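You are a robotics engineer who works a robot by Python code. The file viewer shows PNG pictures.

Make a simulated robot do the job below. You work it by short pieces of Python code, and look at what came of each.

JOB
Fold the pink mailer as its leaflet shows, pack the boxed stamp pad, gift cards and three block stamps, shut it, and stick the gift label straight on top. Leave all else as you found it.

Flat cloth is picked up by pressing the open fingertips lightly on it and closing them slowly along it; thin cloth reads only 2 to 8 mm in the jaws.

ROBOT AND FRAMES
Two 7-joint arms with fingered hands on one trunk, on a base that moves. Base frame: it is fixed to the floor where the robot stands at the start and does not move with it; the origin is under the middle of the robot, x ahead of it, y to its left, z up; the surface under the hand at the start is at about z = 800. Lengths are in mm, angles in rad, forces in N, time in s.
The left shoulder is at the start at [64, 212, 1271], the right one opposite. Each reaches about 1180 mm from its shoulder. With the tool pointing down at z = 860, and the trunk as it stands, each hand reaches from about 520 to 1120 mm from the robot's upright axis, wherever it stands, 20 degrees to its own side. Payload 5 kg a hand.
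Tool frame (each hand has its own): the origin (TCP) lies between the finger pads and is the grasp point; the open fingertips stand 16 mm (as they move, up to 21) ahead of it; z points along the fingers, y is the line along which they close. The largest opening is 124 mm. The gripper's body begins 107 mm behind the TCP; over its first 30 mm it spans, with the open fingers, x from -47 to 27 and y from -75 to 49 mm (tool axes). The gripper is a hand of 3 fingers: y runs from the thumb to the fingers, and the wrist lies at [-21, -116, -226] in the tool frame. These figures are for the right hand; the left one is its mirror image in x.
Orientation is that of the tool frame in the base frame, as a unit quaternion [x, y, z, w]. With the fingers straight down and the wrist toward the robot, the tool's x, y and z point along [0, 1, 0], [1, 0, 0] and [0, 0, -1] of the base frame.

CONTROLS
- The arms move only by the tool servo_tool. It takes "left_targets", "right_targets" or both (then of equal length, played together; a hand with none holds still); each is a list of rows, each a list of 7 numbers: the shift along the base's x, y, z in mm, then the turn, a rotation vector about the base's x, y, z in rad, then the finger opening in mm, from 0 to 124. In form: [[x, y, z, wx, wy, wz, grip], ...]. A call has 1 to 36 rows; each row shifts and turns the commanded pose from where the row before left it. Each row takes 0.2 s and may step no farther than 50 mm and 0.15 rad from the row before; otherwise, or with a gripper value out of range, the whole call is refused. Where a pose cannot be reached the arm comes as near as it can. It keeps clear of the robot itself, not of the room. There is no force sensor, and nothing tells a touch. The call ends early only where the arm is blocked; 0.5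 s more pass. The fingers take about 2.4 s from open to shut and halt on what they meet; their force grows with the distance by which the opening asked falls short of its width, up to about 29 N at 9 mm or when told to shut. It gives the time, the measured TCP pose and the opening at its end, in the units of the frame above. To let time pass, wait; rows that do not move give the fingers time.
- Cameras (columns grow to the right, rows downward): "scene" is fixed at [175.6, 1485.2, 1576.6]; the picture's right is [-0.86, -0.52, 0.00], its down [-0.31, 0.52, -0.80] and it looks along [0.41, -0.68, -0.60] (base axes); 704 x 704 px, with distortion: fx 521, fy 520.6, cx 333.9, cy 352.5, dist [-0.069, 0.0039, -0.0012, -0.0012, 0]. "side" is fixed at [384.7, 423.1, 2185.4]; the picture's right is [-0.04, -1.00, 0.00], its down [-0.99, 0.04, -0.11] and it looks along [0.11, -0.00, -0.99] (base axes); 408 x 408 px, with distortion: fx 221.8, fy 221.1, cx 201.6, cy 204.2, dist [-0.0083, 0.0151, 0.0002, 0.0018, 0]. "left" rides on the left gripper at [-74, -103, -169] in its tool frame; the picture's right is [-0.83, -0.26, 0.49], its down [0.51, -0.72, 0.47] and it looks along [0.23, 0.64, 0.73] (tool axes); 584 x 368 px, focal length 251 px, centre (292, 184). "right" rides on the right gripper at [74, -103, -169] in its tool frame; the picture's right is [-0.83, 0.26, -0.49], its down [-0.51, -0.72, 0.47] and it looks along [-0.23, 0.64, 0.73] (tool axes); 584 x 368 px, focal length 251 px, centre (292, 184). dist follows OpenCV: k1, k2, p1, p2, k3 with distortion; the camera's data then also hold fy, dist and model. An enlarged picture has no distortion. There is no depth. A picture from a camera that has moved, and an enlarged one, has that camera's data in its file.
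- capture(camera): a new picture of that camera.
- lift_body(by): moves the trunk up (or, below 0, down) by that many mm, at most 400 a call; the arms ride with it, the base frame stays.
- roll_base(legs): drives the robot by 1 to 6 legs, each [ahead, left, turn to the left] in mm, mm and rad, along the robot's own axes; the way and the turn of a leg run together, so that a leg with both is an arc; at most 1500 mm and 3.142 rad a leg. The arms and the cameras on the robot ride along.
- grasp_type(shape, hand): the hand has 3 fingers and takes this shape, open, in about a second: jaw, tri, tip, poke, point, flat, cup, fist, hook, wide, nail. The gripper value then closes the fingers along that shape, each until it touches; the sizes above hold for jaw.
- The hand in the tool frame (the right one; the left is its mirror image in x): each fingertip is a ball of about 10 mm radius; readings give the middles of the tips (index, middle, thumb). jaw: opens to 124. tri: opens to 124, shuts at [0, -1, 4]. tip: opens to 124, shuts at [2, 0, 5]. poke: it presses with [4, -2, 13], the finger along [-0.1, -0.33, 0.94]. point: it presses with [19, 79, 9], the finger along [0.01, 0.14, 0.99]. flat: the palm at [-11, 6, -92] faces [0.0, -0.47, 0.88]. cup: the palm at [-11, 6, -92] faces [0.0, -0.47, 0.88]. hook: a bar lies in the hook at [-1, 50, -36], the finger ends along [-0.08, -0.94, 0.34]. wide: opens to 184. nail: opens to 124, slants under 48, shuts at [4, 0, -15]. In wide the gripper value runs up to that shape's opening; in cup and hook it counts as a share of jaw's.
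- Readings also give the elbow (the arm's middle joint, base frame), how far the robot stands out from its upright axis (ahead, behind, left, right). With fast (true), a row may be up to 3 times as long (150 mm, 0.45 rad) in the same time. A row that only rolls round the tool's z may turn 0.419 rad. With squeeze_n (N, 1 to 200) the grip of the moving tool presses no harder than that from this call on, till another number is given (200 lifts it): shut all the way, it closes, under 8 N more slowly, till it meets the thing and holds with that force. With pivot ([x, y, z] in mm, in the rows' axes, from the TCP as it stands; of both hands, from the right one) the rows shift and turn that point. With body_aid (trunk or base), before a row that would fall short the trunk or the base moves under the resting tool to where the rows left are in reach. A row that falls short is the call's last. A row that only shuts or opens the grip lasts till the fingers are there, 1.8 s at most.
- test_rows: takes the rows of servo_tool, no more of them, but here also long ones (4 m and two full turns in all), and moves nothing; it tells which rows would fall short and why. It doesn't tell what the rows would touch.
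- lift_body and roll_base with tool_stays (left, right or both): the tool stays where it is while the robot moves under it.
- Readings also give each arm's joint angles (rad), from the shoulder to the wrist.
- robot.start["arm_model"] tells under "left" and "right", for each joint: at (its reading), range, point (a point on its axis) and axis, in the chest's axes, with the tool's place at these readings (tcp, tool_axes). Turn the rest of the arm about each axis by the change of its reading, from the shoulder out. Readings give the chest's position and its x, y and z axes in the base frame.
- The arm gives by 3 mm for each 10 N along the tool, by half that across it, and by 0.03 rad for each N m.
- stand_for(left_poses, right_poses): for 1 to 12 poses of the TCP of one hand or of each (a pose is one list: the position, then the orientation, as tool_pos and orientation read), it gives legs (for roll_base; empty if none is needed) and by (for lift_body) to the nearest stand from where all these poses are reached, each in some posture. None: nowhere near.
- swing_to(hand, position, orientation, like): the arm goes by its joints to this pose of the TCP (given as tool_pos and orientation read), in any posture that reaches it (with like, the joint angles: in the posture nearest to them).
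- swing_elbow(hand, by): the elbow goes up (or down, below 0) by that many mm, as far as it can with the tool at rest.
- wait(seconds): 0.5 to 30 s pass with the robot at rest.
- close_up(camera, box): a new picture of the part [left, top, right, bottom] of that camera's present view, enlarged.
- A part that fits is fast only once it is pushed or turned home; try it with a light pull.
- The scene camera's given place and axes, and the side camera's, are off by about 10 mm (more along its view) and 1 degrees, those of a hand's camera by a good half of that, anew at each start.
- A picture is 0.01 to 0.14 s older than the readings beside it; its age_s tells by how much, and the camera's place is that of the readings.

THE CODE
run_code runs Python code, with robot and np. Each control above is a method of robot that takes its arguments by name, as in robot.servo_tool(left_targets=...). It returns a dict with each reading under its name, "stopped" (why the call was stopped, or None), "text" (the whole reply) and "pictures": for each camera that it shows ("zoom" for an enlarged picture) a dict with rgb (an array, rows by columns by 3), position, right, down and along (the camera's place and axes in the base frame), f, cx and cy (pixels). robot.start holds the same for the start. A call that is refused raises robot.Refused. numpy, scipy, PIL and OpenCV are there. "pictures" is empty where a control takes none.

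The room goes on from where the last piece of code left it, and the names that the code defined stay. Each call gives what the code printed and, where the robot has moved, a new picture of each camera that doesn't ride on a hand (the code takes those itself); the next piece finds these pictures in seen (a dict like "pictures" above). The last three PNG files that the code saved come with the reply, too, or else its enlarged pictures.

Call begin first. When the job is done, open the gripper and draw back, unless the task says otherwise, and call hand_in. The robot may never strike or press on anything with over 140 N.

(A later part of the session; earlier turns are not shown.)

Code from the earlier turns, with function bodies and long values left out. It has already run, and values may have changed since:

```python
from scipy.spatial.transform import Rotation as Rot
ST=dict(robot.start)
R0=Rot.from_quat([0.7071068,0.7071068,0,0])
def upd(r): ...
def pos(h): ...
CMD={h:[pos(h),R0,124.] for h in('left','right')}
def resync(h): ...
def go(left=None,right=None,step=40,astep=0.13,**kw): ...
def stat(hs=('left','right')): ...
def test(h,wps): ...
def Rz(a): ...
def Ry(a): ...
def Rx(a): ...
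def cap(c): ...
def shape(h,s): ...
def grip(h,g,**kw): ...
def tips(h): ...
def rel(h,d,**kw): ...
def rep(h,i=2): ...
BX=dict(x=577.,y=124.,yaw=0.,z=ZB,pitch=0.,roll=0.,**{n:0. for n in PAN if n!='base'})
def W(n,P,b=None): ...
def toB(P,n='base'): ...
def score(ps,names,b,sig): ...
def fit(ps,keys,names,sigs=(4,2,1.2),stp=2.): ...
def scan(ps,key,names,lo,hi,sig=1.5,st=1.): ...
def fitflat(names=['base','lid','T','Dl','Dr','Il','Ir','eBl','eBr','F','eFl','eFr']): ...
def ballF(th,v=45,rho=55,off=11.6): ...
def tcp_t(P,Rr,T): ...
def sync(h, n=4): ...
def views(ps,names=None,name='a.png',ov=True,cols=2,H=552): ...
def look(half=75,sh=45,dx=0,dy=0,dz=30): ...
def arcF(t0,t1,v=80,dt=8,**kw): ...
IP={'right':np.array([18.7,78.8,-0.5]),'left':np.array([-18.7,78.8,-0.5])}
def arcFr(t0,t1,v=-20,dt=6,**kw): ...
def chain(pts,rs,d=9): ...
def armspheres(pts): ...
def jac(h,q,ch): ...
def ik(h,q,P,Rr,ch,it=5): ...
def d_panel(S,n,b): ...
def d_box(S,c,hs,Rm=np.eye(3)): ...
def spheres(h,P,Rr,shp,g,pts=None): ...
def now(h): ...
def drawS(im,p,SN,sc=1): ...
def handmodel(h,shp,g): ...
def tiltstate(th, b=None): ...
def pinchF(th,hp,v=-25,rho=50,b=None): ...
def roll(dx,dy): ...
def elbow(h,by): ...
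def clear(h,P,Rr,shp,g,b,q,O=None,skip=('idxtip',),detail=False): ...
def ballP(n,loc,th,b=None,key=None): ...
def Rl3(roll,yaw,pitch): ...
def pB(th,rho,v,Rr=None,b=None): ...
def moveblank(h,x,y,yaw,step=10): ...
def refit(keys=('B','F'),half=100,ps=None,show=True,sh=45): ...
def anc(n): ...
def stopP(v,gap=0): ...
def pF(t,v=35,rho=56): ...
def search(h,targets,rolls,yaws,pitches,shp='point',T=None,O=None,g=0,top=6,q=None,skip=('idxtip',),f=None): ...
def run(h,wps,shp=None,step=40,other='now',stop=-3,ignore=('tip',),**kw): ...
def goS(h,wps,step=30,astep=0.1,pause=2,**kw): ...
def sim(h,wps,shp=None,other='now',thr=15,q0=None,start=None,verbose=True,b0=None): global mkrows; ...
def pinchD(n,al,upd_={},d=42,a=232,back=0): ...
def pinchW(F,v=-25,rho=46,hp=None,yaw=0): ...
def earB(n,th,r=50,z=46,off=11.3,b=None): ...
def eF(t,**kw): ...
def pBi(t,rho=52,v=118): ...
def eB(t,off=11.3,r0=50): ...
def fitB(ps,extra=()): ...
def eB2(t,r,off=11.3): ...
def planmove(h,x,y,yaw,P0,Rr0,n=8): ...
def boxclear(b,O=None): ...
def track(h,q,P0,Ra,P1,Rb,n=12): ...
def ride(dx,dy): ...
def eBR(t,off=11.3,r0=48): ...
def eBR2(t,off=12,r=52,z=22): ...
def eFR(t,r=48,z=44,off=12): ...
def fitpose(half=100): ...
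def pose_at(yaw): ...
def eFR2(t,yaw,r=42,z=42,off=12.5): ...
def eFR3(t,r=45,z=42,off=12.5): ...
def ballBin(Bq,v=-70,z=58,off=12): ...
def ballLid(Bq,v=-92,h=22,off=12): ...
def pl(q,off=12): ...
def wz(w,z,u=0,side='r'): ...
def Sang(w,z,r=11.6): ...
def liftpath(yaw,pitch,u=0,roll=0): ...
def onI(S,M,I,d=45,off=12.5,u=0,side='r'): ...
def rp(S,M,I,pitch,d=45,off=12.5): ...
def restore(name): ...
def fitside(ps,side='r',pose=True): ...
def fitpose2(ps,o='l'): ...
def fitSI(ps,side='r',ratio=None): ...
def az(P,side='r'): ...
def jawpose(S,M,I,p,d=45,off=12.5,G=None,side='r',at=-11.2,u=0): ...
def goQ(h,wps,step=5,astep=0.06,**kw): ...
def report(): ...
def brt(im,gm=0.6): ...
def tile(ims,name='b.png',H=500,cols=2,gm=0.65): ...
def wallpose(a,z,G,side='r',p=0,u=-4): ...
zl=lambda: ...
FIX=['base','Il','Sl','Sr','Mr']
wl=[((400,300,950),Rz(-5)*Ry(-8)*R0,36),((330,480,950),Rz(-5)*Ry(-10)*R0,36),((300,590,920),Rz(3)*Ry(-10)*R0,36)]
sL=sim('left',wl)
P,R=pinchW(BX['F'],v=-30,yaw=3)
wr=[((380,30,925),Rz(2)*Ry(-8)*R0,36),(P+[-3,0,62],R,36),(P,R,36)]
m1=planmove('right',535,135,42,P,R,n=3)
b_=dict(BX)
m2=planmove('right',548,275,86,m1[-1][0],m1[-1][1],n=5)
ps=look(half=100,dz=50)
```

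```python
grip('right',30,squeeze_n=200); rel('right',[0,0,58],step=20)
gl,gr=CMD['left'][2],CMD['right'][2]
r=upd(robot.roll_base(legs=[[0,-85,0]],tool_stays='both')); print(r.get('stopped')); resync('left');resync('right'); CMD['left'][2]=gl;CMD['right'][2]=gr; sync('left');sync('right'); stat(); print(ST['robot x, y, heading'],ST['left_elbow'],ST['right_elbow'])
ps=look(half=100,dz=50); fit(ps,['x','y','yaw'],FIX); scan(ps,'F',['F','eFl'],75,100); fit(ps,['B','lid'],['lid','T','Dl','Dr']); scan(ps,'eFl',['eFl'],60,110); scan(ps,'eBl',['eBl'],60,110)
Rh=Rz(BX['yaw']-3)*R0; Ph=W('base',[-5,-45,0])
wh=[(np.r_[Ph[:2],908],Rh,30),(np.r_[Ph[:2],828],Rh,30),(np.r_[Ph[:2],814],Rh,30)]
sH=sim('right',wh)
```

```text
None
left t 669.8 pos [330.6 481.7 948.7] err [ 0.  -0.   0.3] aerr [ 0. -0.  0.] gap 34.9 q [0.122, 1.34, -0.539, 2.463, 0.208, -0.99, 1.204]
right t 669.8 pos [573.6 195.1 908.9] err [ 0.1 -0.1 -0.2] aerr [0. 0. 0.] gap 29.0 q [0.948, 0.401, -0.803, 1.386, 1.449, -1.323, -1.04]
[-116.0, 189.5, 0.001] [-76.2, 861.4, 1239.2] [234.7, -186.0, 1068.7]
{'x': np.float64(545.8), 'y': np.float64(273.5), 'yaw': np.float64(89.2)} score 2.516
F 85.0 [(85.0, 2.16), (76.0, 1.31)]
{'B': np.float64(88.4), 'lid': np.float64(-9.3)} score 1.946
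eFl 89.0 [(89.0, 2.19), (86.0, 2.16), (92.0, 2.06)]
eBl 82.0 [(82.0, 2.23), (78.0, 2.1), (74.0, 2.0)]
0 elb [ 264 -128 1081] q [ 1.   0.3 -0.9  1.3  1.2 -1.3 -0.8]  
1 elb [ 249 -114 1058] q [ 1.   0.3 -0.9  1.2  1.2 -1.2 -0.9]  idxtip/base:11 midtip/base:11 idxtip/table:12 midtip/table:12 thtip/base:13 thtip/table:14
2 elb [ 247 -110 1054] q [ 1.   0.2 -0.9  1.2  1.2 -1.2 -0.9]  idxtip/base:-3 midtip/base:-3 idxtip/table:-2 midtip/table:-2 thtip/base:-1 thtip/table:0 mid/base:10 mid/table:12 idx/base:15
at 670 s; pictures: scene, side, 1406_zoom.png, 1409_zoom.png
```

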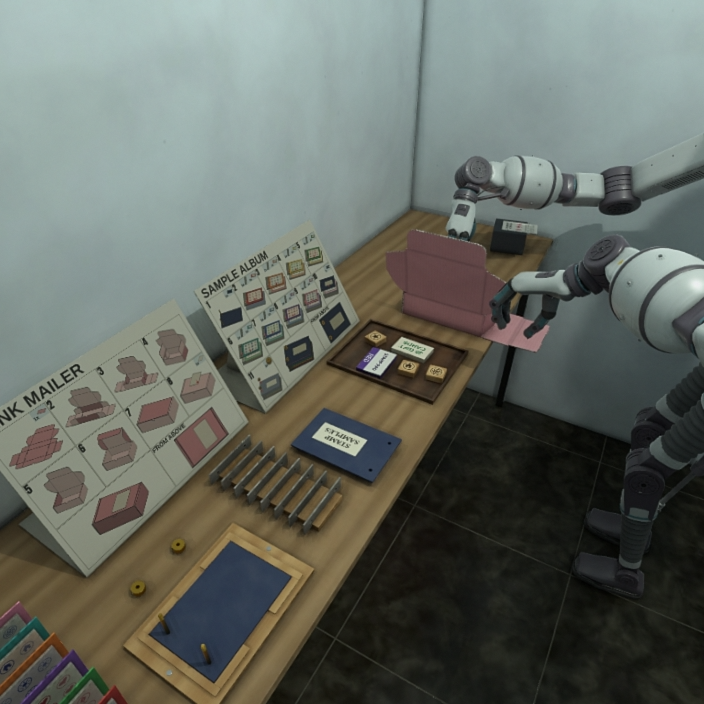

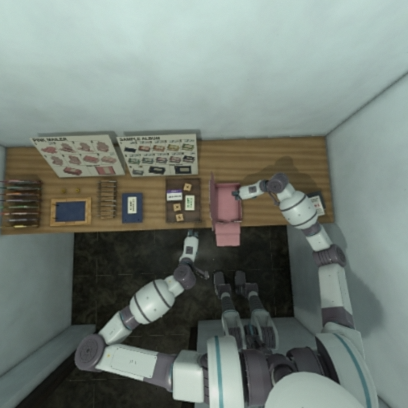

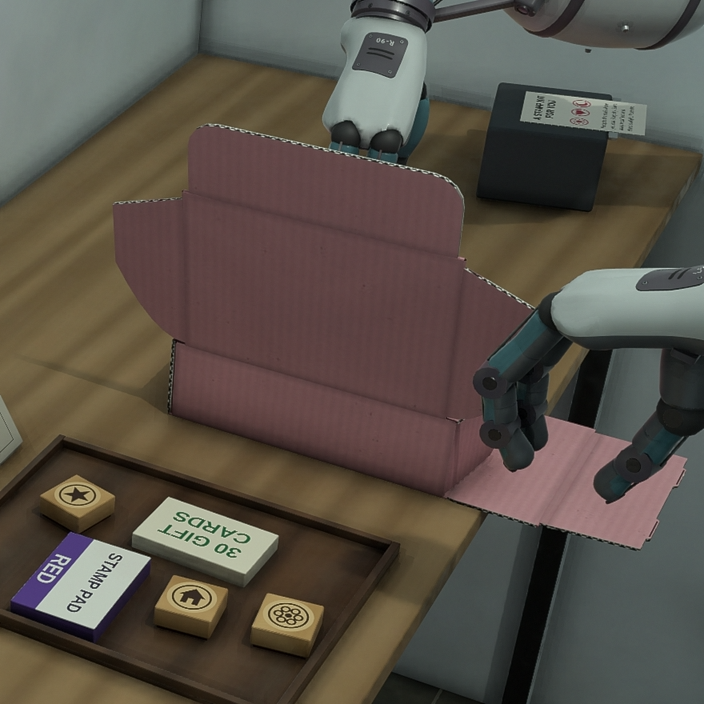

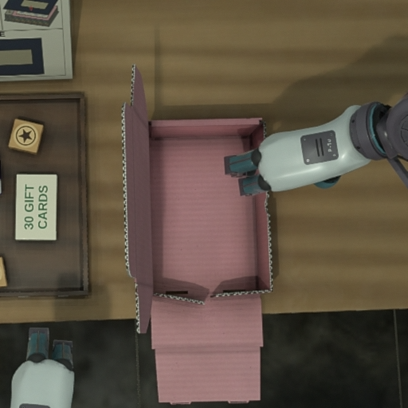

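```python
goS('right',wh[:2],step=20)
for z in (820,817,814): go(right=[(np.r_[Ph[:2],z],Rh,30)])
print(pos('right').round(1))
elbow('left',-170); shape('left','point'); gL=CMD['left'][2]; print(gL); stat()
def rpL(S,M,I,pitch,d=45,off=12.5):
    Rr=Rl3(0,-90,pitch); return (tcp_t(onI(S,M,I,d,off,side='l'),Rr,IP['left']),Rr,gL,{'Sl':S,'Ml':M,'Il':I})
Rr=Rl3(0,-90,-46)
preL=[((255,400,900),Rl3(0,-90,-25),gL)]+[(tcp_t(wz(w_,z_,side='l'),Rr,IP['left']),Rr,gL) for w_,z_ in ((150,75),(178,30),(172,-30),(122,-30))]
liftL=[rpL(0,0,0,-46,off=24),rpL(8,3,3,-46,off=20),rpL(16,5,5,-46,off=16),rpL(25,7,7,-46,off=13),rpL(37,8,8,-45),rpL(53,8,8,-43),rpL(68,9,9,-40),rpL(82,10,10,-37),rpL(92,13,13,-34)]
ovL=[rpL(92,25,23,-30),rpL(92,36,32,-24),rpL(92,52,35,-16),rpL(92,64,38,-9,d=47,off=11),rpL(92,74,42,-2,d=47,off=11),rpL(92,70,58,4,d=50,off=11)]
s=sim('left',preL+liftL+ovL); print(test('left',preL+[x[:3] for x in liftL])[:80])
```

```text
[589.  269.1 818.6]
left elbow [-172.0, 771.0, 1073.4] [-0.182, 0.887, -0.044, 2.457, 0.354, -1.129, 0.651]
0.0
left t 678.4 pos [329.5 480.9 949.6] err [-1.1 -0.8  1.2] aerr [ 0. -0.  0.] gap 0.0 q [-0.182, 0.888, -0.044, 2.459, 0.353, -1.129, 0.653]
right t 678.4 pos [589.9 268.1 819.3] err [-0.8  0.3  5.3] aerr [-0.002  0.002  0.   ] gap 31.7 q [0.953, 0.244, -0.92, 1.203, 1.232, -1.178, -0.915]
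0 elb [-331  639 1019] q [-0.5  0.5 -0.2  2.5 -0.3 -0.8  0.7] IKERR 0.022 
1 elb [-430  271 1043] q [-0.7 -0.3 -0.   2.2 -1.   0.2  0.8]  arm/bwall:-66
2 elb [-424  228 1057] q [-0.7 -0.4  0.1  2.1 -1.   0.4  0.7]  arm/bwall:-59
3 elb [-394  221 1033] q [-0.6 -0.4  0.1  1.9 -0.9  0.5  0.6]  arm/bwall:-48
4 elb [-366  235 1003] q [-0.5 -0.4  0.1  1.9 -0.9  0.4  0.7]  arm/bwall:-18 idx/Il:6 idxtip/Il:13
5 elb [-368  238 1004] q [-0.5 -0.4  0.1  1.9 -0.9  0.4  0.7]  idx/Il:-0 arm/bwall:2 idxtip/Il:7
6 elb [-383  247 1011] q [-0.6 -0.3  0.1  2.  -1.   0.3  0.7]  arm/bwall:-13 idx/Il:0 idxtip/Il:5
7 elb [-392  262 1012] q [-0.6 -0.3  0.   2.  -1.   0.3  0.7]  arm/bwall:-22 idx/Il:2 idxtip/Il:3
8 elb [-396  285 1008] q [-0.6 -0.2 -0.   2.1 -1.   0.2  0.8]  arm/bwall:-26 idxtip/Il:1 idx/Il:2
9 elb [-395  334  994] q [-0.6 -0.1 -0.1  2.2 -1.  -0.   0.8]  arm/bwall:-27 idxtip/Il:1 idx/Il:4
10 elb [-369  412  969] q [-0.5  0.  -0.2  2.2 -0.9 -0.3  0.8]  arm/bwall:-18 idxtip/Il:0 idx/Il:8
11 elb [-322  468  948] q [-0.4  0.2 -0.3  2.3 -0.8 -0.5  0.8]  idxtip/Il:0 idx/Il:11 arm/bwall:16
12 elb [-275  495  931] q [-0.3  0.2 -0.3  2.3 -0.6 -0.6  0.7]  idxtip/Il:0 idx/Il:14
13 elb [-234  507  920] q [-0.2  0.2 -0.4  2.3 -0.5 -0.7  0.7]  idxtip/Il:1
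14 elb [-202  515  914] q [-0.1  0.3 -0.4  2.2 -0.5 -0.8  0.6]  idxtip/Il:1
15 elb [-168  521  909] q [-0.1  0.3 -0.4  2.2 -0.3 -1.   0.6]  idxtip/Il:1
16 elb [-131  520  906] q [ 0.   0.3 -0.4  2.2 -0.2 -1.2  0.5]  idxtip/Il:1
17 elb [-101  515  904] q [ 0.1  0.3 -0.4  2.2 -0.1 -1.3  0.5]  idxtip/Il:-1 idx/Il:14 thtip/Il:15 thtip/Ml:15
18 elb [-74 509 903] q [ 0.2  0.3 -0.4  2.2 -0.  -1.4  0.4]  idxtip/Il:-1 thtip/Il:9 thtip/Ml:9 mid/Ml:11 mid/Il:11 idx/Il:12 thtip/Sl:13 mid/Sl:13
19 elb [-51 501 904] q [ 0.2  0.2 -0.4  2.1  0.  -1.6  0.4]  idxtip/Il:-1 thtip/Il:4 thtip/Ml:4 mid/Ml:5 mid/Il:5 mid/Sl:8 thtip/Sl:8 idx/Il:11 th/Ml:11
left hand would fall short: row 1, 2 (row 1: joint 4 at its end (1 is at the sho
at 678 s; pictures: scene, side
```

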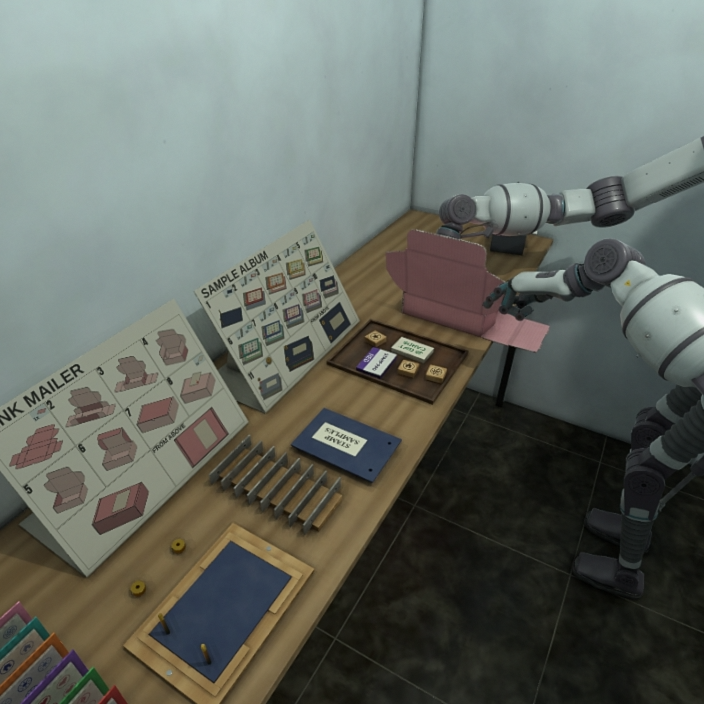

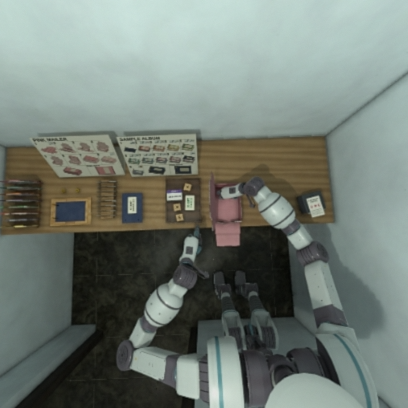

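```python
for mid in ([((310,420,940),Rz(0)*Ry(-8)*R0,0),((290,300,900),Rz(10)*Ry(-8)*R0,0),((285,270,880),Rz(22)*Rx(10)*Ry(-12)*R0,0)],
            [((310,420,940),Rz(0)*Ry(-8)*R0,0),((290,290,890),Rz(0)*Ry(-8)*R0,0),((280,270,870),Rz(0)*Rx(25)*Ry(-15)*R0,0)],
            [((310,420,940),Rz(0)*Ry(-8)*R0,0),((290,290,890),Rz(0)*Ry(-8)*R0,0),((280,270,870),Rz(0)*Rx(-25)*Ry(-15)*R0,0)]):
    s=sim('left',mid+preL[1:4]); print()
```

```text
0 elb [-155  716 1011] q [-0.1  0.7 -0.2  2.5  0.1 -1.4  0.7] IKERR 0.011 
1 elb [-147  577  925] q [-0.   0.4 -0.6  2.5 -0.3 -1.6  0.8] IKERR 0.013 idxtip/Dl:-7 idx/Dl:-4
2 elb [-134  497  900] q [ 0.   0.3 -0.8  2.3 -0.8 -1.7  0.8]  
3 elb [-220  697 1010] q [-0.2  0.7 -0.9  2.2 -1.4 -1.1  1.7]  
4 elb [-231  691 1008] q [-0.2  0.7 -1.   2.1 -1.5 -1.1  1.8]  
5 elb [-221  671  990] q [-0.2  0.7 -1.   1.9 -1.6 -1.1  2. ]  

0 elb [-155  716 1011] q [-0.1  0.7 -0.2  2.5  0.1 -1.4  0.7] IKERR 0.011 
1 elb [-147  604  937] q [-0.   0.5 -0.6  2.5 -0.2 -1.4  0.7]  idxtip/Dl:-10 idx/Dl:-4
2 elb [-130  558  917] q [ 0.1  0.4 -0.9  2.3 -0.8 -1.6  0.6]  
3 elb [-230  692 1009] q [-0.2  0.7 -0.9  2.2 -1.5 -1.   1.7]  
4 elb [-241  685 1008] q [-0.3  0.7 -0.9  2.1 -1.6 -1.   1.8]  
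5 elb [-230  666  990] q [-0.2  0.6 -0.9  1.9 -1.6 -1.   2. ]  

0 elb [-155  716 1011] q [-0.1  0.7 -0.2  2.5  0.1 -1.4  0.7] IKERR 0.011 
1 elb [-147  604  937] q [-0.   0.5 -0.6  2.5 -0.2 -1.4  0.7]  idxtip/Dl:-10 idx/Dl:-4
2 elb [-241  633  972] q [-0.3  0.5 -0.4  2.4 -0.1 -0.9  1. ]  
3 elb [-437  328 1032] q [-0.7 -0.1 -0.1  2.2 -0.3  0.1  0.1]  arm/bwall:-67
4 elb [-443  322 1040] q [-0.7 -0.2 -0.1  2.1 -0.3  0.2  0.1]  arm/bwall:-73
5 elb [-418  317 1016] q [-0.6 -0.2 -0.   1.9 -0.3  0.3  0.1]  arm/bwall:-69
at 678 s; pictures: none, as the robot has not moved
```

```python
mid=[((300,470,880),Rz(0)*Ry(-10)*R0,0),((268,400,855),Rz(0)*Ry(-10)*R0,0),((268,300,855),Rz(3)*Rx(5)*Ry(-10)*R0,0),((268,270,860),Rz(5)*Rx(22)*Ry(-15)*R0,0)]
s=sim('left',mid+preL[1:]+liftL+ovL); print(test('left',mid+preL[1:]+[x[:3] for x in liftL])[:80])
```

```text
0 elb [-227  725 1037] q [-0.3  0.7 -0.1  2.4  0.1 -1.1  0.7]  
1 elb [-249  666  997] q [-0.3  0.6 -0.3  2.4 -0.1 -1.1  0.7]  
2 elb [-224  550  929] q [-0.2  0.4 -0.5  2.4 -0.4 -1.3  0.6]  
3 elb [-206  494  910] q [-0.1  0.2 -0.7  2.3 -0.8 -1.5  0.5]  
4 elb [-296  646 1004] q [-0.4  0.6 -0.7  2.2 -1.5 -0.8  1.7]  
5 elb [-303  645 1007] q [-0.4  0.6 -0.7  2.1 -1.7 -0.9  1.8]  
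6 elb [-285  630  989] q [-0.3  0.5 -0.8  1.9 -1.7 -0.9  2. ]  
7 elb [-260  619  971] q [-0.3  0.5 -0.7  1.9 -1.7 -0.8  1.9]  idx/Il:6 idxtip/Il:13
8 elb [-260  620  972] q [-0.3  0.5 -0.7  1.9 -1.6 -0.8  1.9]  idx/Il:-0 idxtip/Il:7
9 elb [-269  626  979] q [-0.3  0.5 -0.7  2.  -1.6 -0.8  1.8]  idx/Il:0 idxtip/Il:5
10 elb [-273  629  982] q [-0.3  0.5 -0.7  2.  -1.6 -0.8  1.8]  idx/Il:2 idxtip/Il:3
11 elb [-272  631  983] q [-0.3  0.5 -0.7  2.1 -1.5 -0.8  1.7]  idxtip/Il:1 idx/Il:2
12 elb [-267  631  981] q [-0.3  0.5 -0.6  2.2 -1.4 -0.8  1.6]  idxtip/Il:1 idx/Il:4
13 elb [-249  632  974] q [-0.3  0.5 -0.6  2.2 -1.2 -0.8  1.4]  idxtip/Il:0 idx/Il:8
14 elb [-217  635  966] q [-0.2  0.6 -0.6  2.3 -1.  -0.8  1.3]  idxtip/Il:0 idx/Il:11
15 elb [-180  636  958] q [-0.1  0.6 -0.6  2.3 -0.8 -0.9  1.1]  idxtip/Il:0 idx/Il:14
16 elb [-148  636  953] q [-0.   0.6 -0.6  2.3 -0.7 -1.   1.1]  idxtip/Il:1
17 elb [-121  636  951] q [ 0.1  0.6 -0.6  2.2 -0.5 -1.   1. ]  idxtip/Il:1
18 elb [-92 635 951] q [ 0.1  0.6 -0.6  2.2 -0.4 -1.1  0.9]  idxtip/Il:1
19 elb [-60 633 952] q [ 0.2  0.5 -0.6  2.2 -0.2 -1.2  0.9]  idxtip/Il:1
20 elb [-35 627 952] q [ 0.3  0.5 -0.6  2.2 -0.1 -1.3  0.8]  idxtip/Il:-1 idx/Il:14 thtip/Il:15 thtip/Ml:15
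21 elb [-13 620 953] q [ 0.3  0.5 -0.6  2.2  0.1 -1.4  0.8]  idxtip/Il:-1 thtip/Il:9 thtip/Ml:9 mid/Ml:11 mid/Il:11 idx/Il:12 thtip/Sl:13 mid/Sl:13
22 elb [  6 613 953] q [ 0.3  0.5 -0.6  2.1  0.2 -1.5  0.7]  idxtip/Il:-1 thtip/Il:4 thtip/Ml:4 mid/Ml:5 mid/Il:5 mid/Sl:8 thtip/Sl:8 idx/Il:11 th/Ml:11
every row is in reach
left fingertips at the last pose, as now bent (base frame)
at 678 s; pictures: scene, side
```

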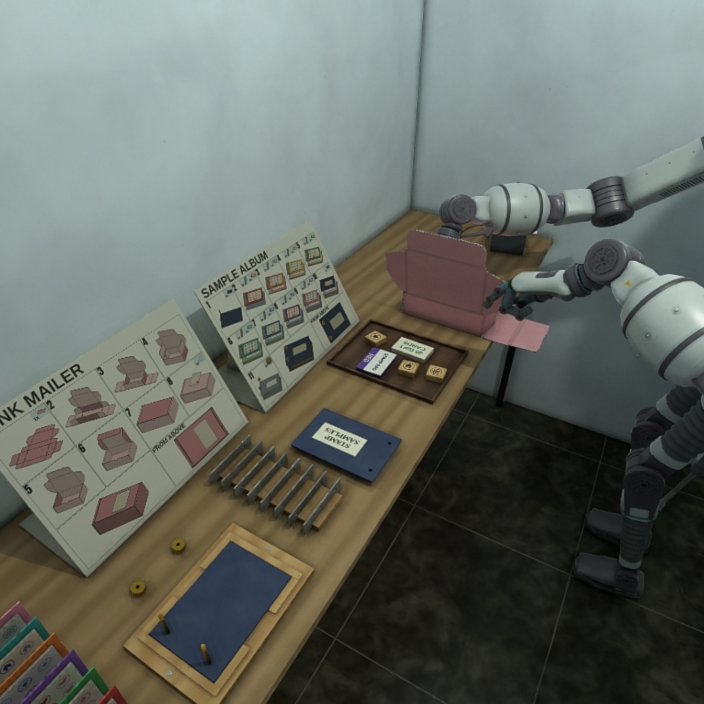

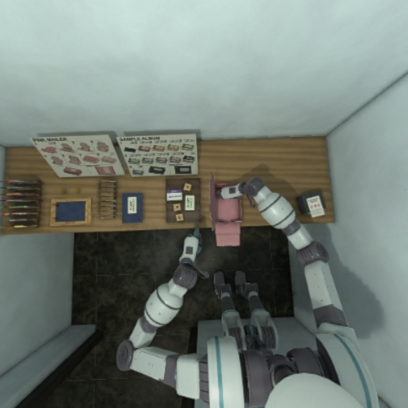

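```python
goS('left',mid,step=25,pause=1); print(ST['left_elbow'],ST['left_joint angles'])
s=sim('left',preL[1:3])
half=((CMD['left'][0]+preL[1][0])/2, Rot.from_rotvec((preL[1][1]*CMD['left'][1].inv()).as_rotvec()/2)*CMD['left'][1],0)
go(left=[half],step=20,astep=0.08); print(ST['left_elbow'],ST['left_joint angles'])
if ST['left_elbow'][0]>-300 and ST['left_joint angles'][4]<-0.8:
    goS('left',preL[1:4],step=20,astep=0.08); print(ST['left_elbow'],ST['left_joint angles'])
    goS('left',preL[4:],step=15); rep('left',0)
ps=look(half=100,dz=50); fit(ps,['x','y','yaw'],FIX); views(ps)
```

```text
[-209.2, 487.3, 909.5] [-0.119, 0.23, -0.719, 2.318, -0.855, -1.456, 0.517]
0 elb [-300  643 1004] q [-0.4  0.6 -0.7  2.2 -1.5 -0.8  1.7]  
1 elb [-306  642 1007] q [-0.4  0.6 -0.7  2.1 -1.7 -0.9  1.8]  
[-269.0, 586.3, 963.8] [-0.288, 0.442, -0.705, 2.311, -1.03, -1.065, 0.984]
[-287.2, 628.1, 989.1] [-0.353, 0.539, -0.742, 1.909, -1.735, -0.881, 1.974]
[254.7 296.3 715.4] err [-0.1 -1.6  1.4] tip [308.5 275.  772.8] [-19.3, 77.8, 0.1]
{'x': np.float64(545.8), 'y': np.float64(271.1), 'yaw': np.float64(88.8)} score 2.283
at 690 s; pictures: scene, side, a.png
```

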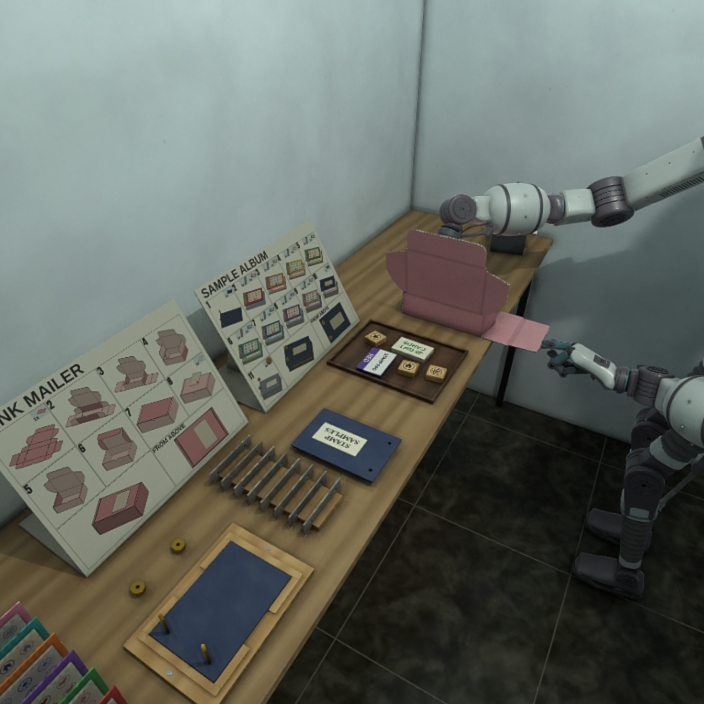

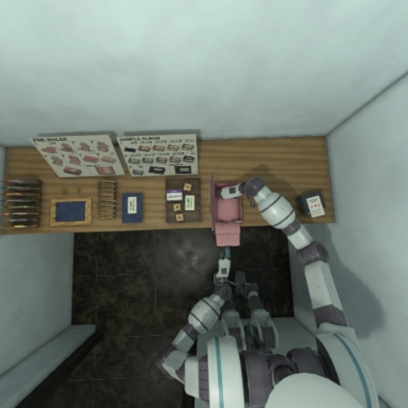

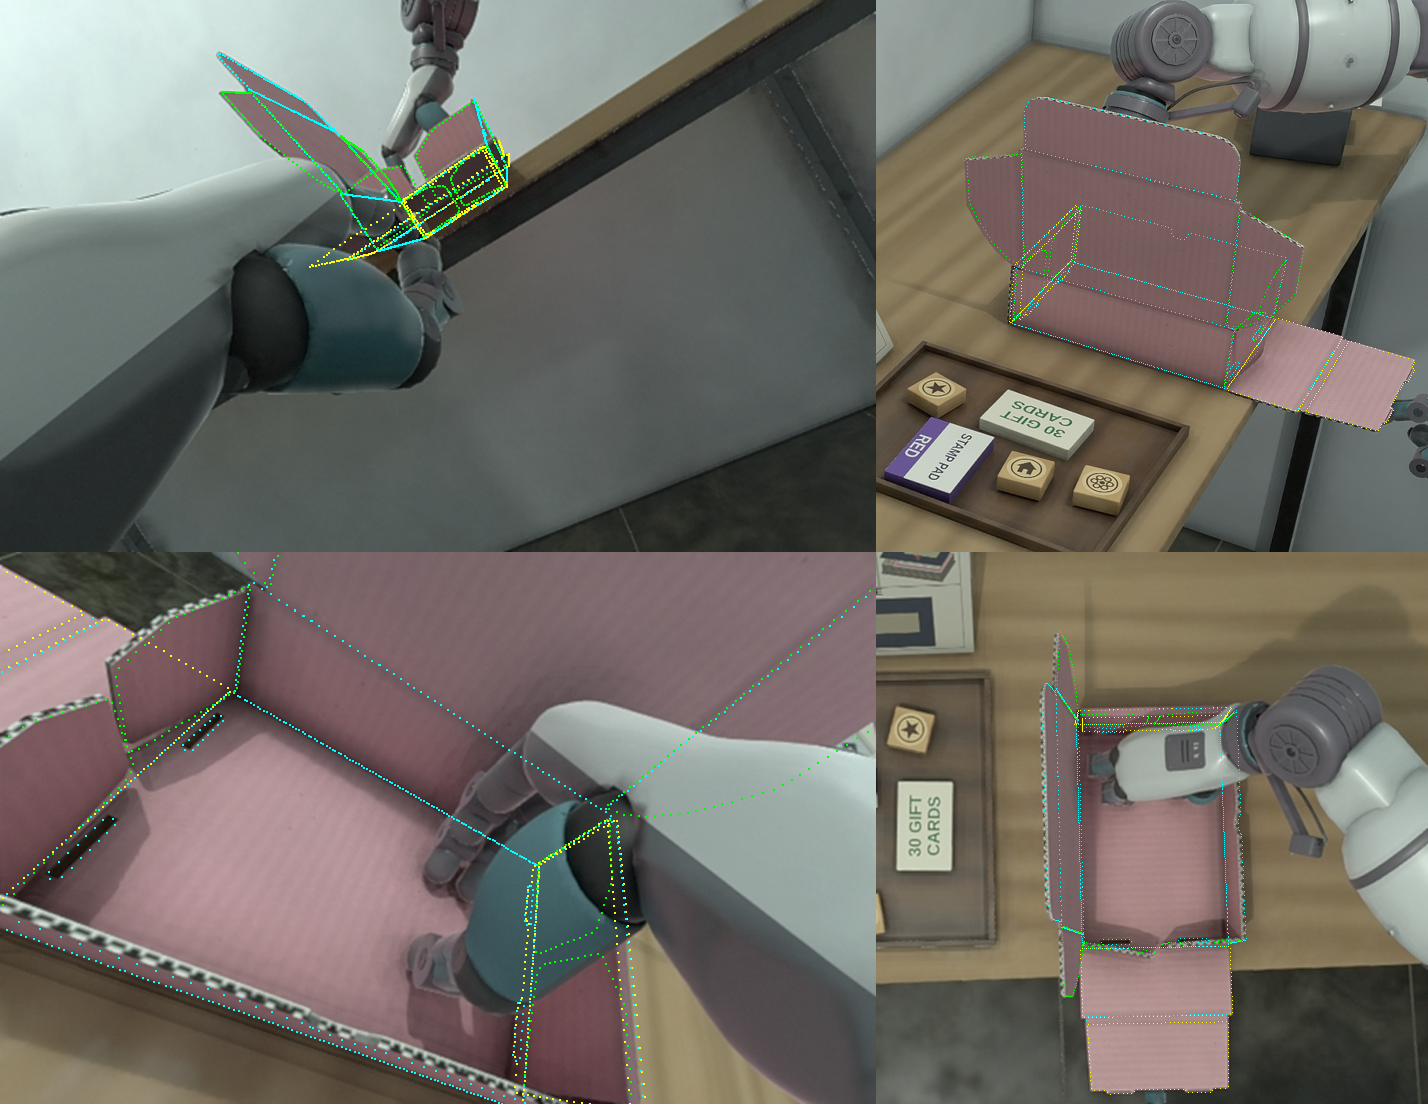

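```python
go(left=[x[:3] for x in liftL],step=8); rep('left',0)
BX.update(Sl=92,Ml=13,Il=12,eFl=89,eBl=89)
FIX=['base','Sr','Mr','lid','T','Dr']
ps=look(half=100,dz=50); fit(ps,['Sl','Il'],['Sl','Ml','Il'],sigs=(4,2,1.2),stp=4); scan(ps,'F',['F'],75,100); fit(ps,['B','lid'],['lid','T','Dl','Dr']); views(ps); print(toB(tips('left')[0],'Il'))
```

```text
[380.4 294.5 878.7] err [0.5 1.3 0.6] tip [446.6 276.  924.8] [-18.6, 80.2, -1.1]
{'Sl': np.float64(89.8), 'Il': np.float64(17.0)} score 1.796
F 86.0 [(86.0, 1.97), (88.0, 1.79), (83.0, 1.49)]
{'B': np.float64(81.3), 'lid': np.float64(-1.9)} score 1.65
[  2.75754583 238.52137779 -10.99268987]
at 698 s; pictures: scene, side, a.png
```

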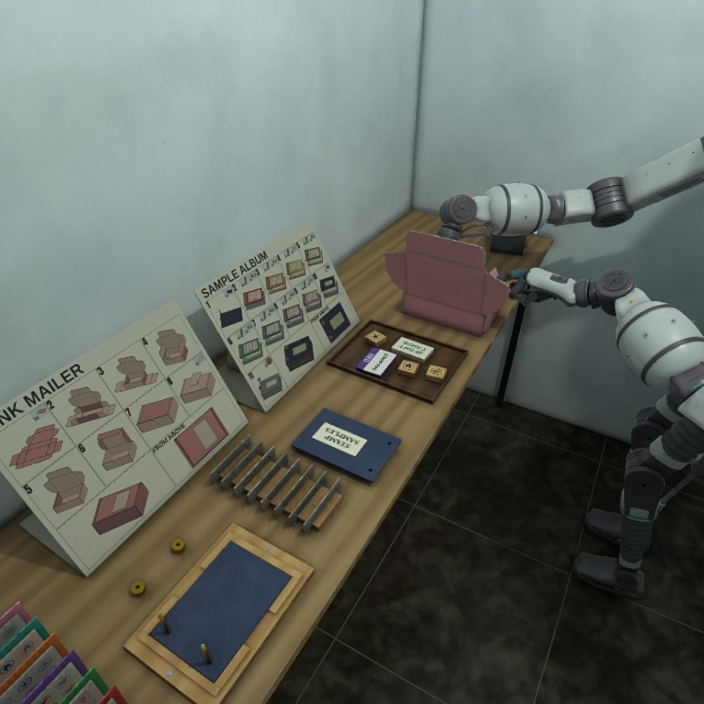

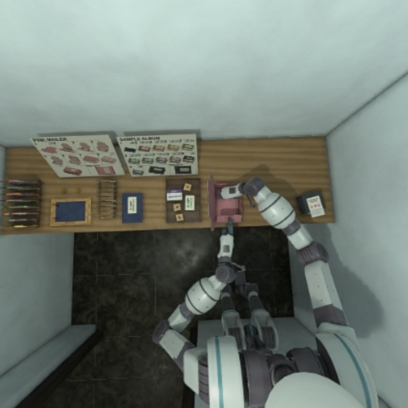

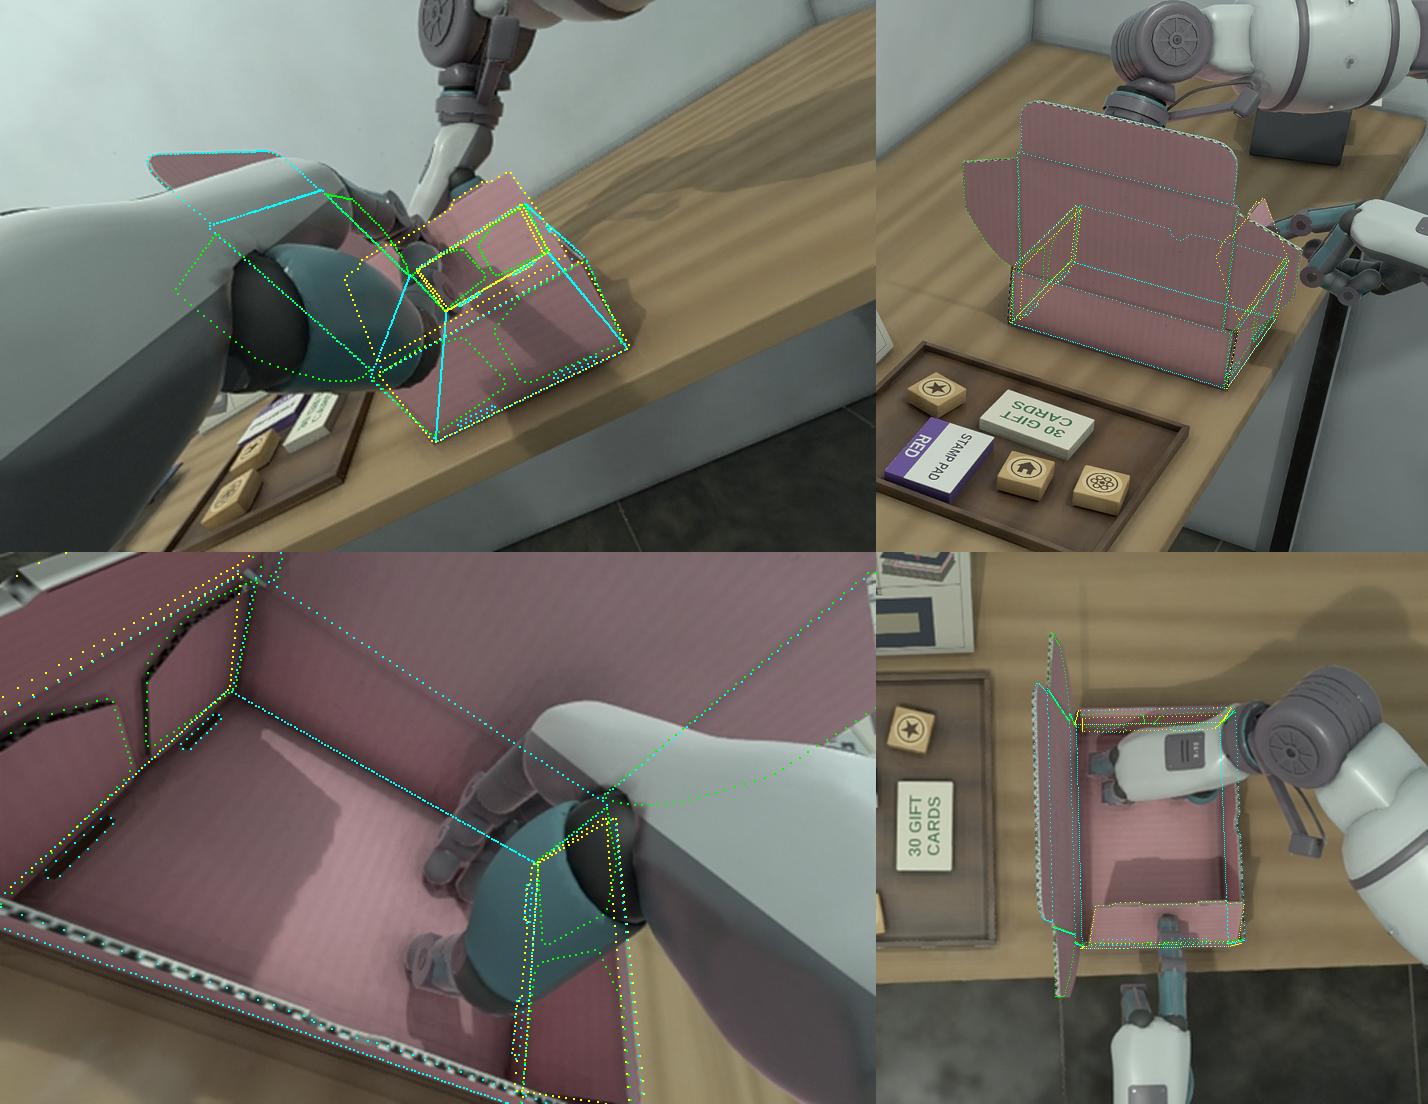

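```python
BX.update(B=85,lid=-7,y=272.5)
go(left=[x[:3] for x in ovL[:3]],step=8); rep('left',0)
BX.update(Sl=91,Ml=52,Il=33); ps=look(half=100,dz=50); views(ps,name='b.png')
go(left=[x[:3] for x in ovL[3:]],step=6); rep('left',0)
BX.update(Sl=91,Ml=70,Il=55); ps=look(half=100,dz=50); scan(ps,'Il',['Il'],35,75); views(ps)
```

```text
[408.7 294.1 865.8] err [ 0.  -1.5  2.2] tip [481.2 272.6 889.7] [-18.8, 76.0, -0.1]
[407.3 294.1 854. ] err [-0.9  0.4  2.5] tip [485.3 273.6 852.2] [-19.7, 79.3, -0.7]
Il 50.0 [(50.0, 1.98), (39.0, 1.28), (60.0, 1.26)]
at 700 s; pictures: scene, side, b.png, a.png
```

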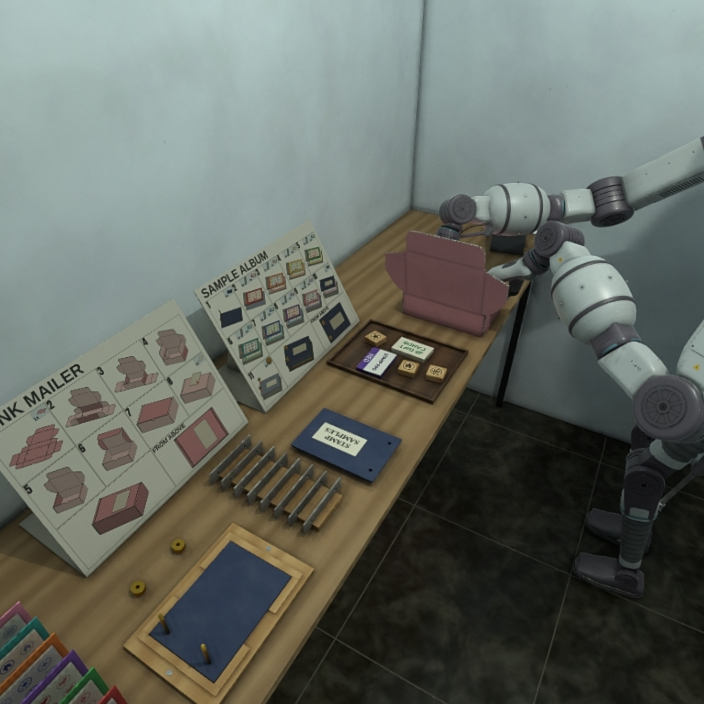

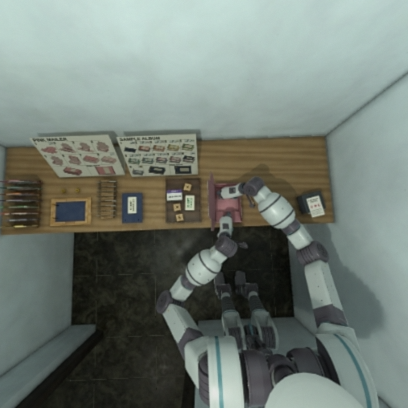

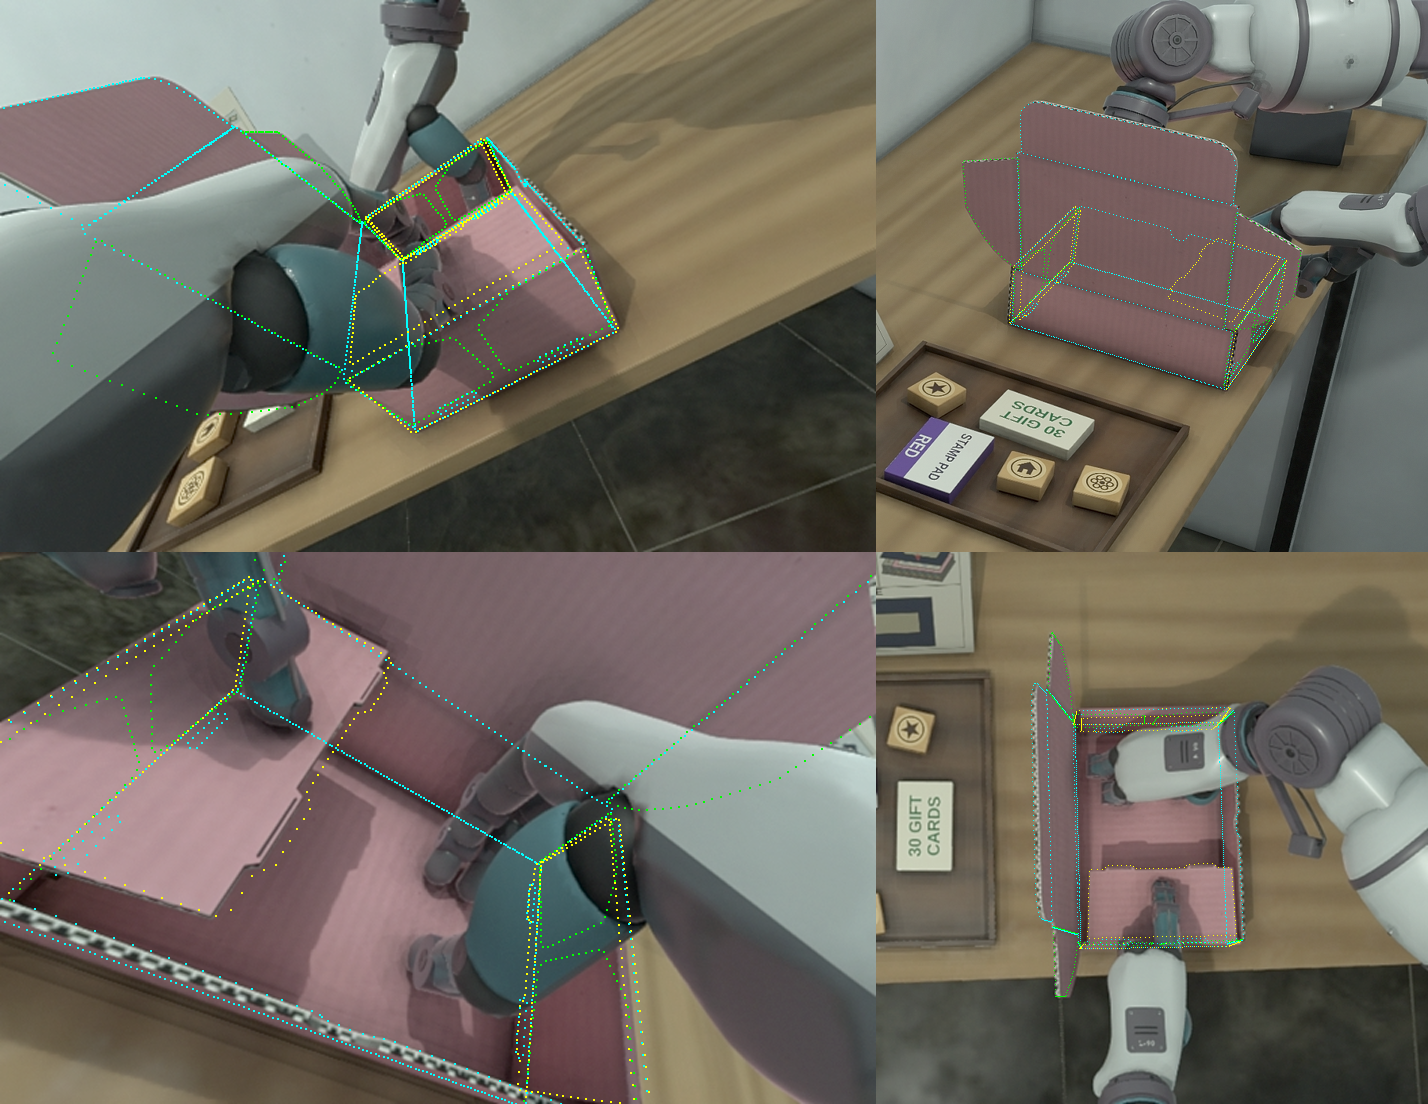

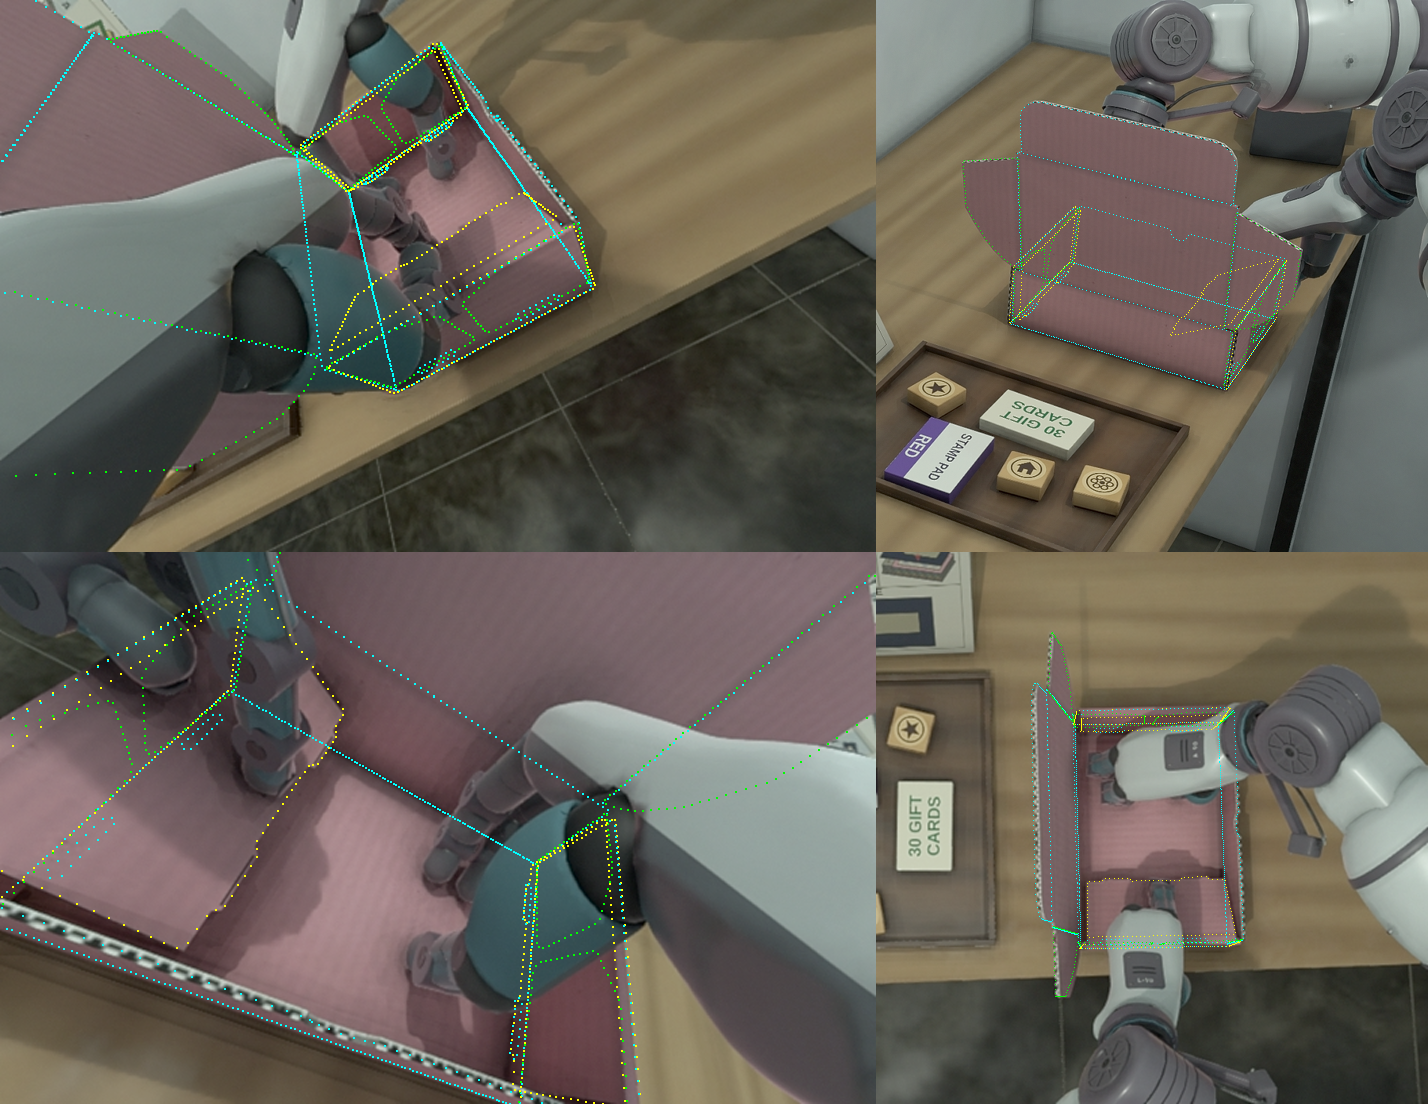

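```python
backL=[rpL(92,60,55,-2,d=48),rpL(92,50,48,-10,d=47),rpL(88,42,40,-18),rpL(78,38,36,-26),rpL(66,33,31,-32),rpL(54,28,26,-36),rpL(46,22,20,-38,off=20)]
go(left=[x[:3] for x in backL],step=8); rel('left',[-15,0,15]); shape('left','jaw'); grip('left',56,squeeze_n=28)
BX.update(Sl=62,Ml=42,Il=28)
ps=look(half=100,dz=50); fit(ps,['x','y','yaw'],['base','Sr','Mr','Sl'],sigs=(2,1.2)); fit(ps,['Sl','Il'],['Sl','Ml','Il'],sigs=(4,2,1.2),stp=4); views(ps)
S0,I0=BX['Sl'],BX['Il']
jl=lambda *a,**k: jawpose(*a,side='l',**k)
JAL=[jl(S0,42,I0,-38,G=56,off=35),jl(S0,42,I0,-38,G=56,off=14),jl(72,42,30,-34,G=56,off=14),jl(82,45,32,-29,G=56,off=14),jl(91,50,35,-23,G=56,off=14)]
JBL=[jl(92,60,38,-17,off=14,d=47,at=-12),jl(92,68,45,-8,off=13.5,d=50,at=-12),jl(92,76,55,-2,off=13,d=54,at=-12),jl(92,84,64,2,d=58,at=-12)]
for j in JBL: print(round(j[2],1),az(j[0],'l').round(1),toB(j[0])[0].round(1))
s=sim('left',JAL+JBL)
```

```text
{'x': np.float64(546.1), 'y': np.float64(272.0), 'yaw': np.float64(88.9)} score 1.722
{'Sl': np.float64(65.1), 'Il': np.float64(27.7)} score 2.191
52.9 [21.5 70.8] -4.0
53.2 [23.6 61. ] -4.0
50.1 [22.9 45.5] -4.0
41.7 [19.  30.1] -4.0
0 elb [-151  614  941] q [-0.   0.5 -0.7  2.3 -0.8 -1.   1. ]  
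1 elb [-143  610  938] q [ 0.   0.5 -0.7  2.2 -0.8 -0.9  1.1]  midtip/Il:2 idxtip/Il:3
2 elb [-117  610  937] q [ 0.1  0.5 -0.7  2.2 -0.6 -1.   1. ]  midtip/Il:2 idxtip/Il:2
3 elb [-82 608 936] q [ 0.1  0.5 -0.7  2.2 -0.5 -1.1  0.9]  idxtip/Il:2 midtip/Il:2 thtip/Sl:14 thtip/Ml:14
4 elb [-49 603 936] q [ 0.2  0.5 -0.7  2.2 -0.3 -1.2  0.9]  idxtip/Il:2 midtip/Il:2 thtip/Sl:9 thtip/Ml:10 thtip/eFl:12 thtip/eBl:14
5 elb [-24 598 938] q [ 0.3  0.5 -0.6  2.1 -0.2 -1.2  0.8]  idxtip/Il:1 midtip/Il:2 thtip/Sl:2 thtip/eFl:3 thtip/Ml:7 thtip/eBl:7 th/Sl:13 th/Ml:14 thtip/Il:14
6 elb [  6 589 941] q [ 0.3  0.4 -0.6  2.1 -0.  -1.4  0.7]  idxtip/Il:1 midtip/Il:1 thtip/Sl:2 thtip/eFl:3 thtip/Ml:5 thtip/eBl:7 th/Sl:8 th/Ml:8 thtip/Il:13
7 elb [ 20 582 942] q [ 0.4  0.4 -0.6  2.1  0.  -1.4  0.7]  idxtip/Il:0 midtip/Il:0 thtip/Sl:1 thtip/eFl:2 th/Sl:3 th/Ml:4 thtip/eBl:6 thtip/Ml:6 th/eFl:8
8 elb [ 25 578 941] q [ 0.4  0.4 -0.6  2.   0.1 -1.5  0.7]  idxtip/Il:-1 midtip/Il:-0 thtip/Sl:1 th/Sl:1 thtip/eFl:2 th/eFl:2 th/Ml:4 thtip/eBl:5 th/eBl:6
at 709 s; pictures: scene, side, a.png
```

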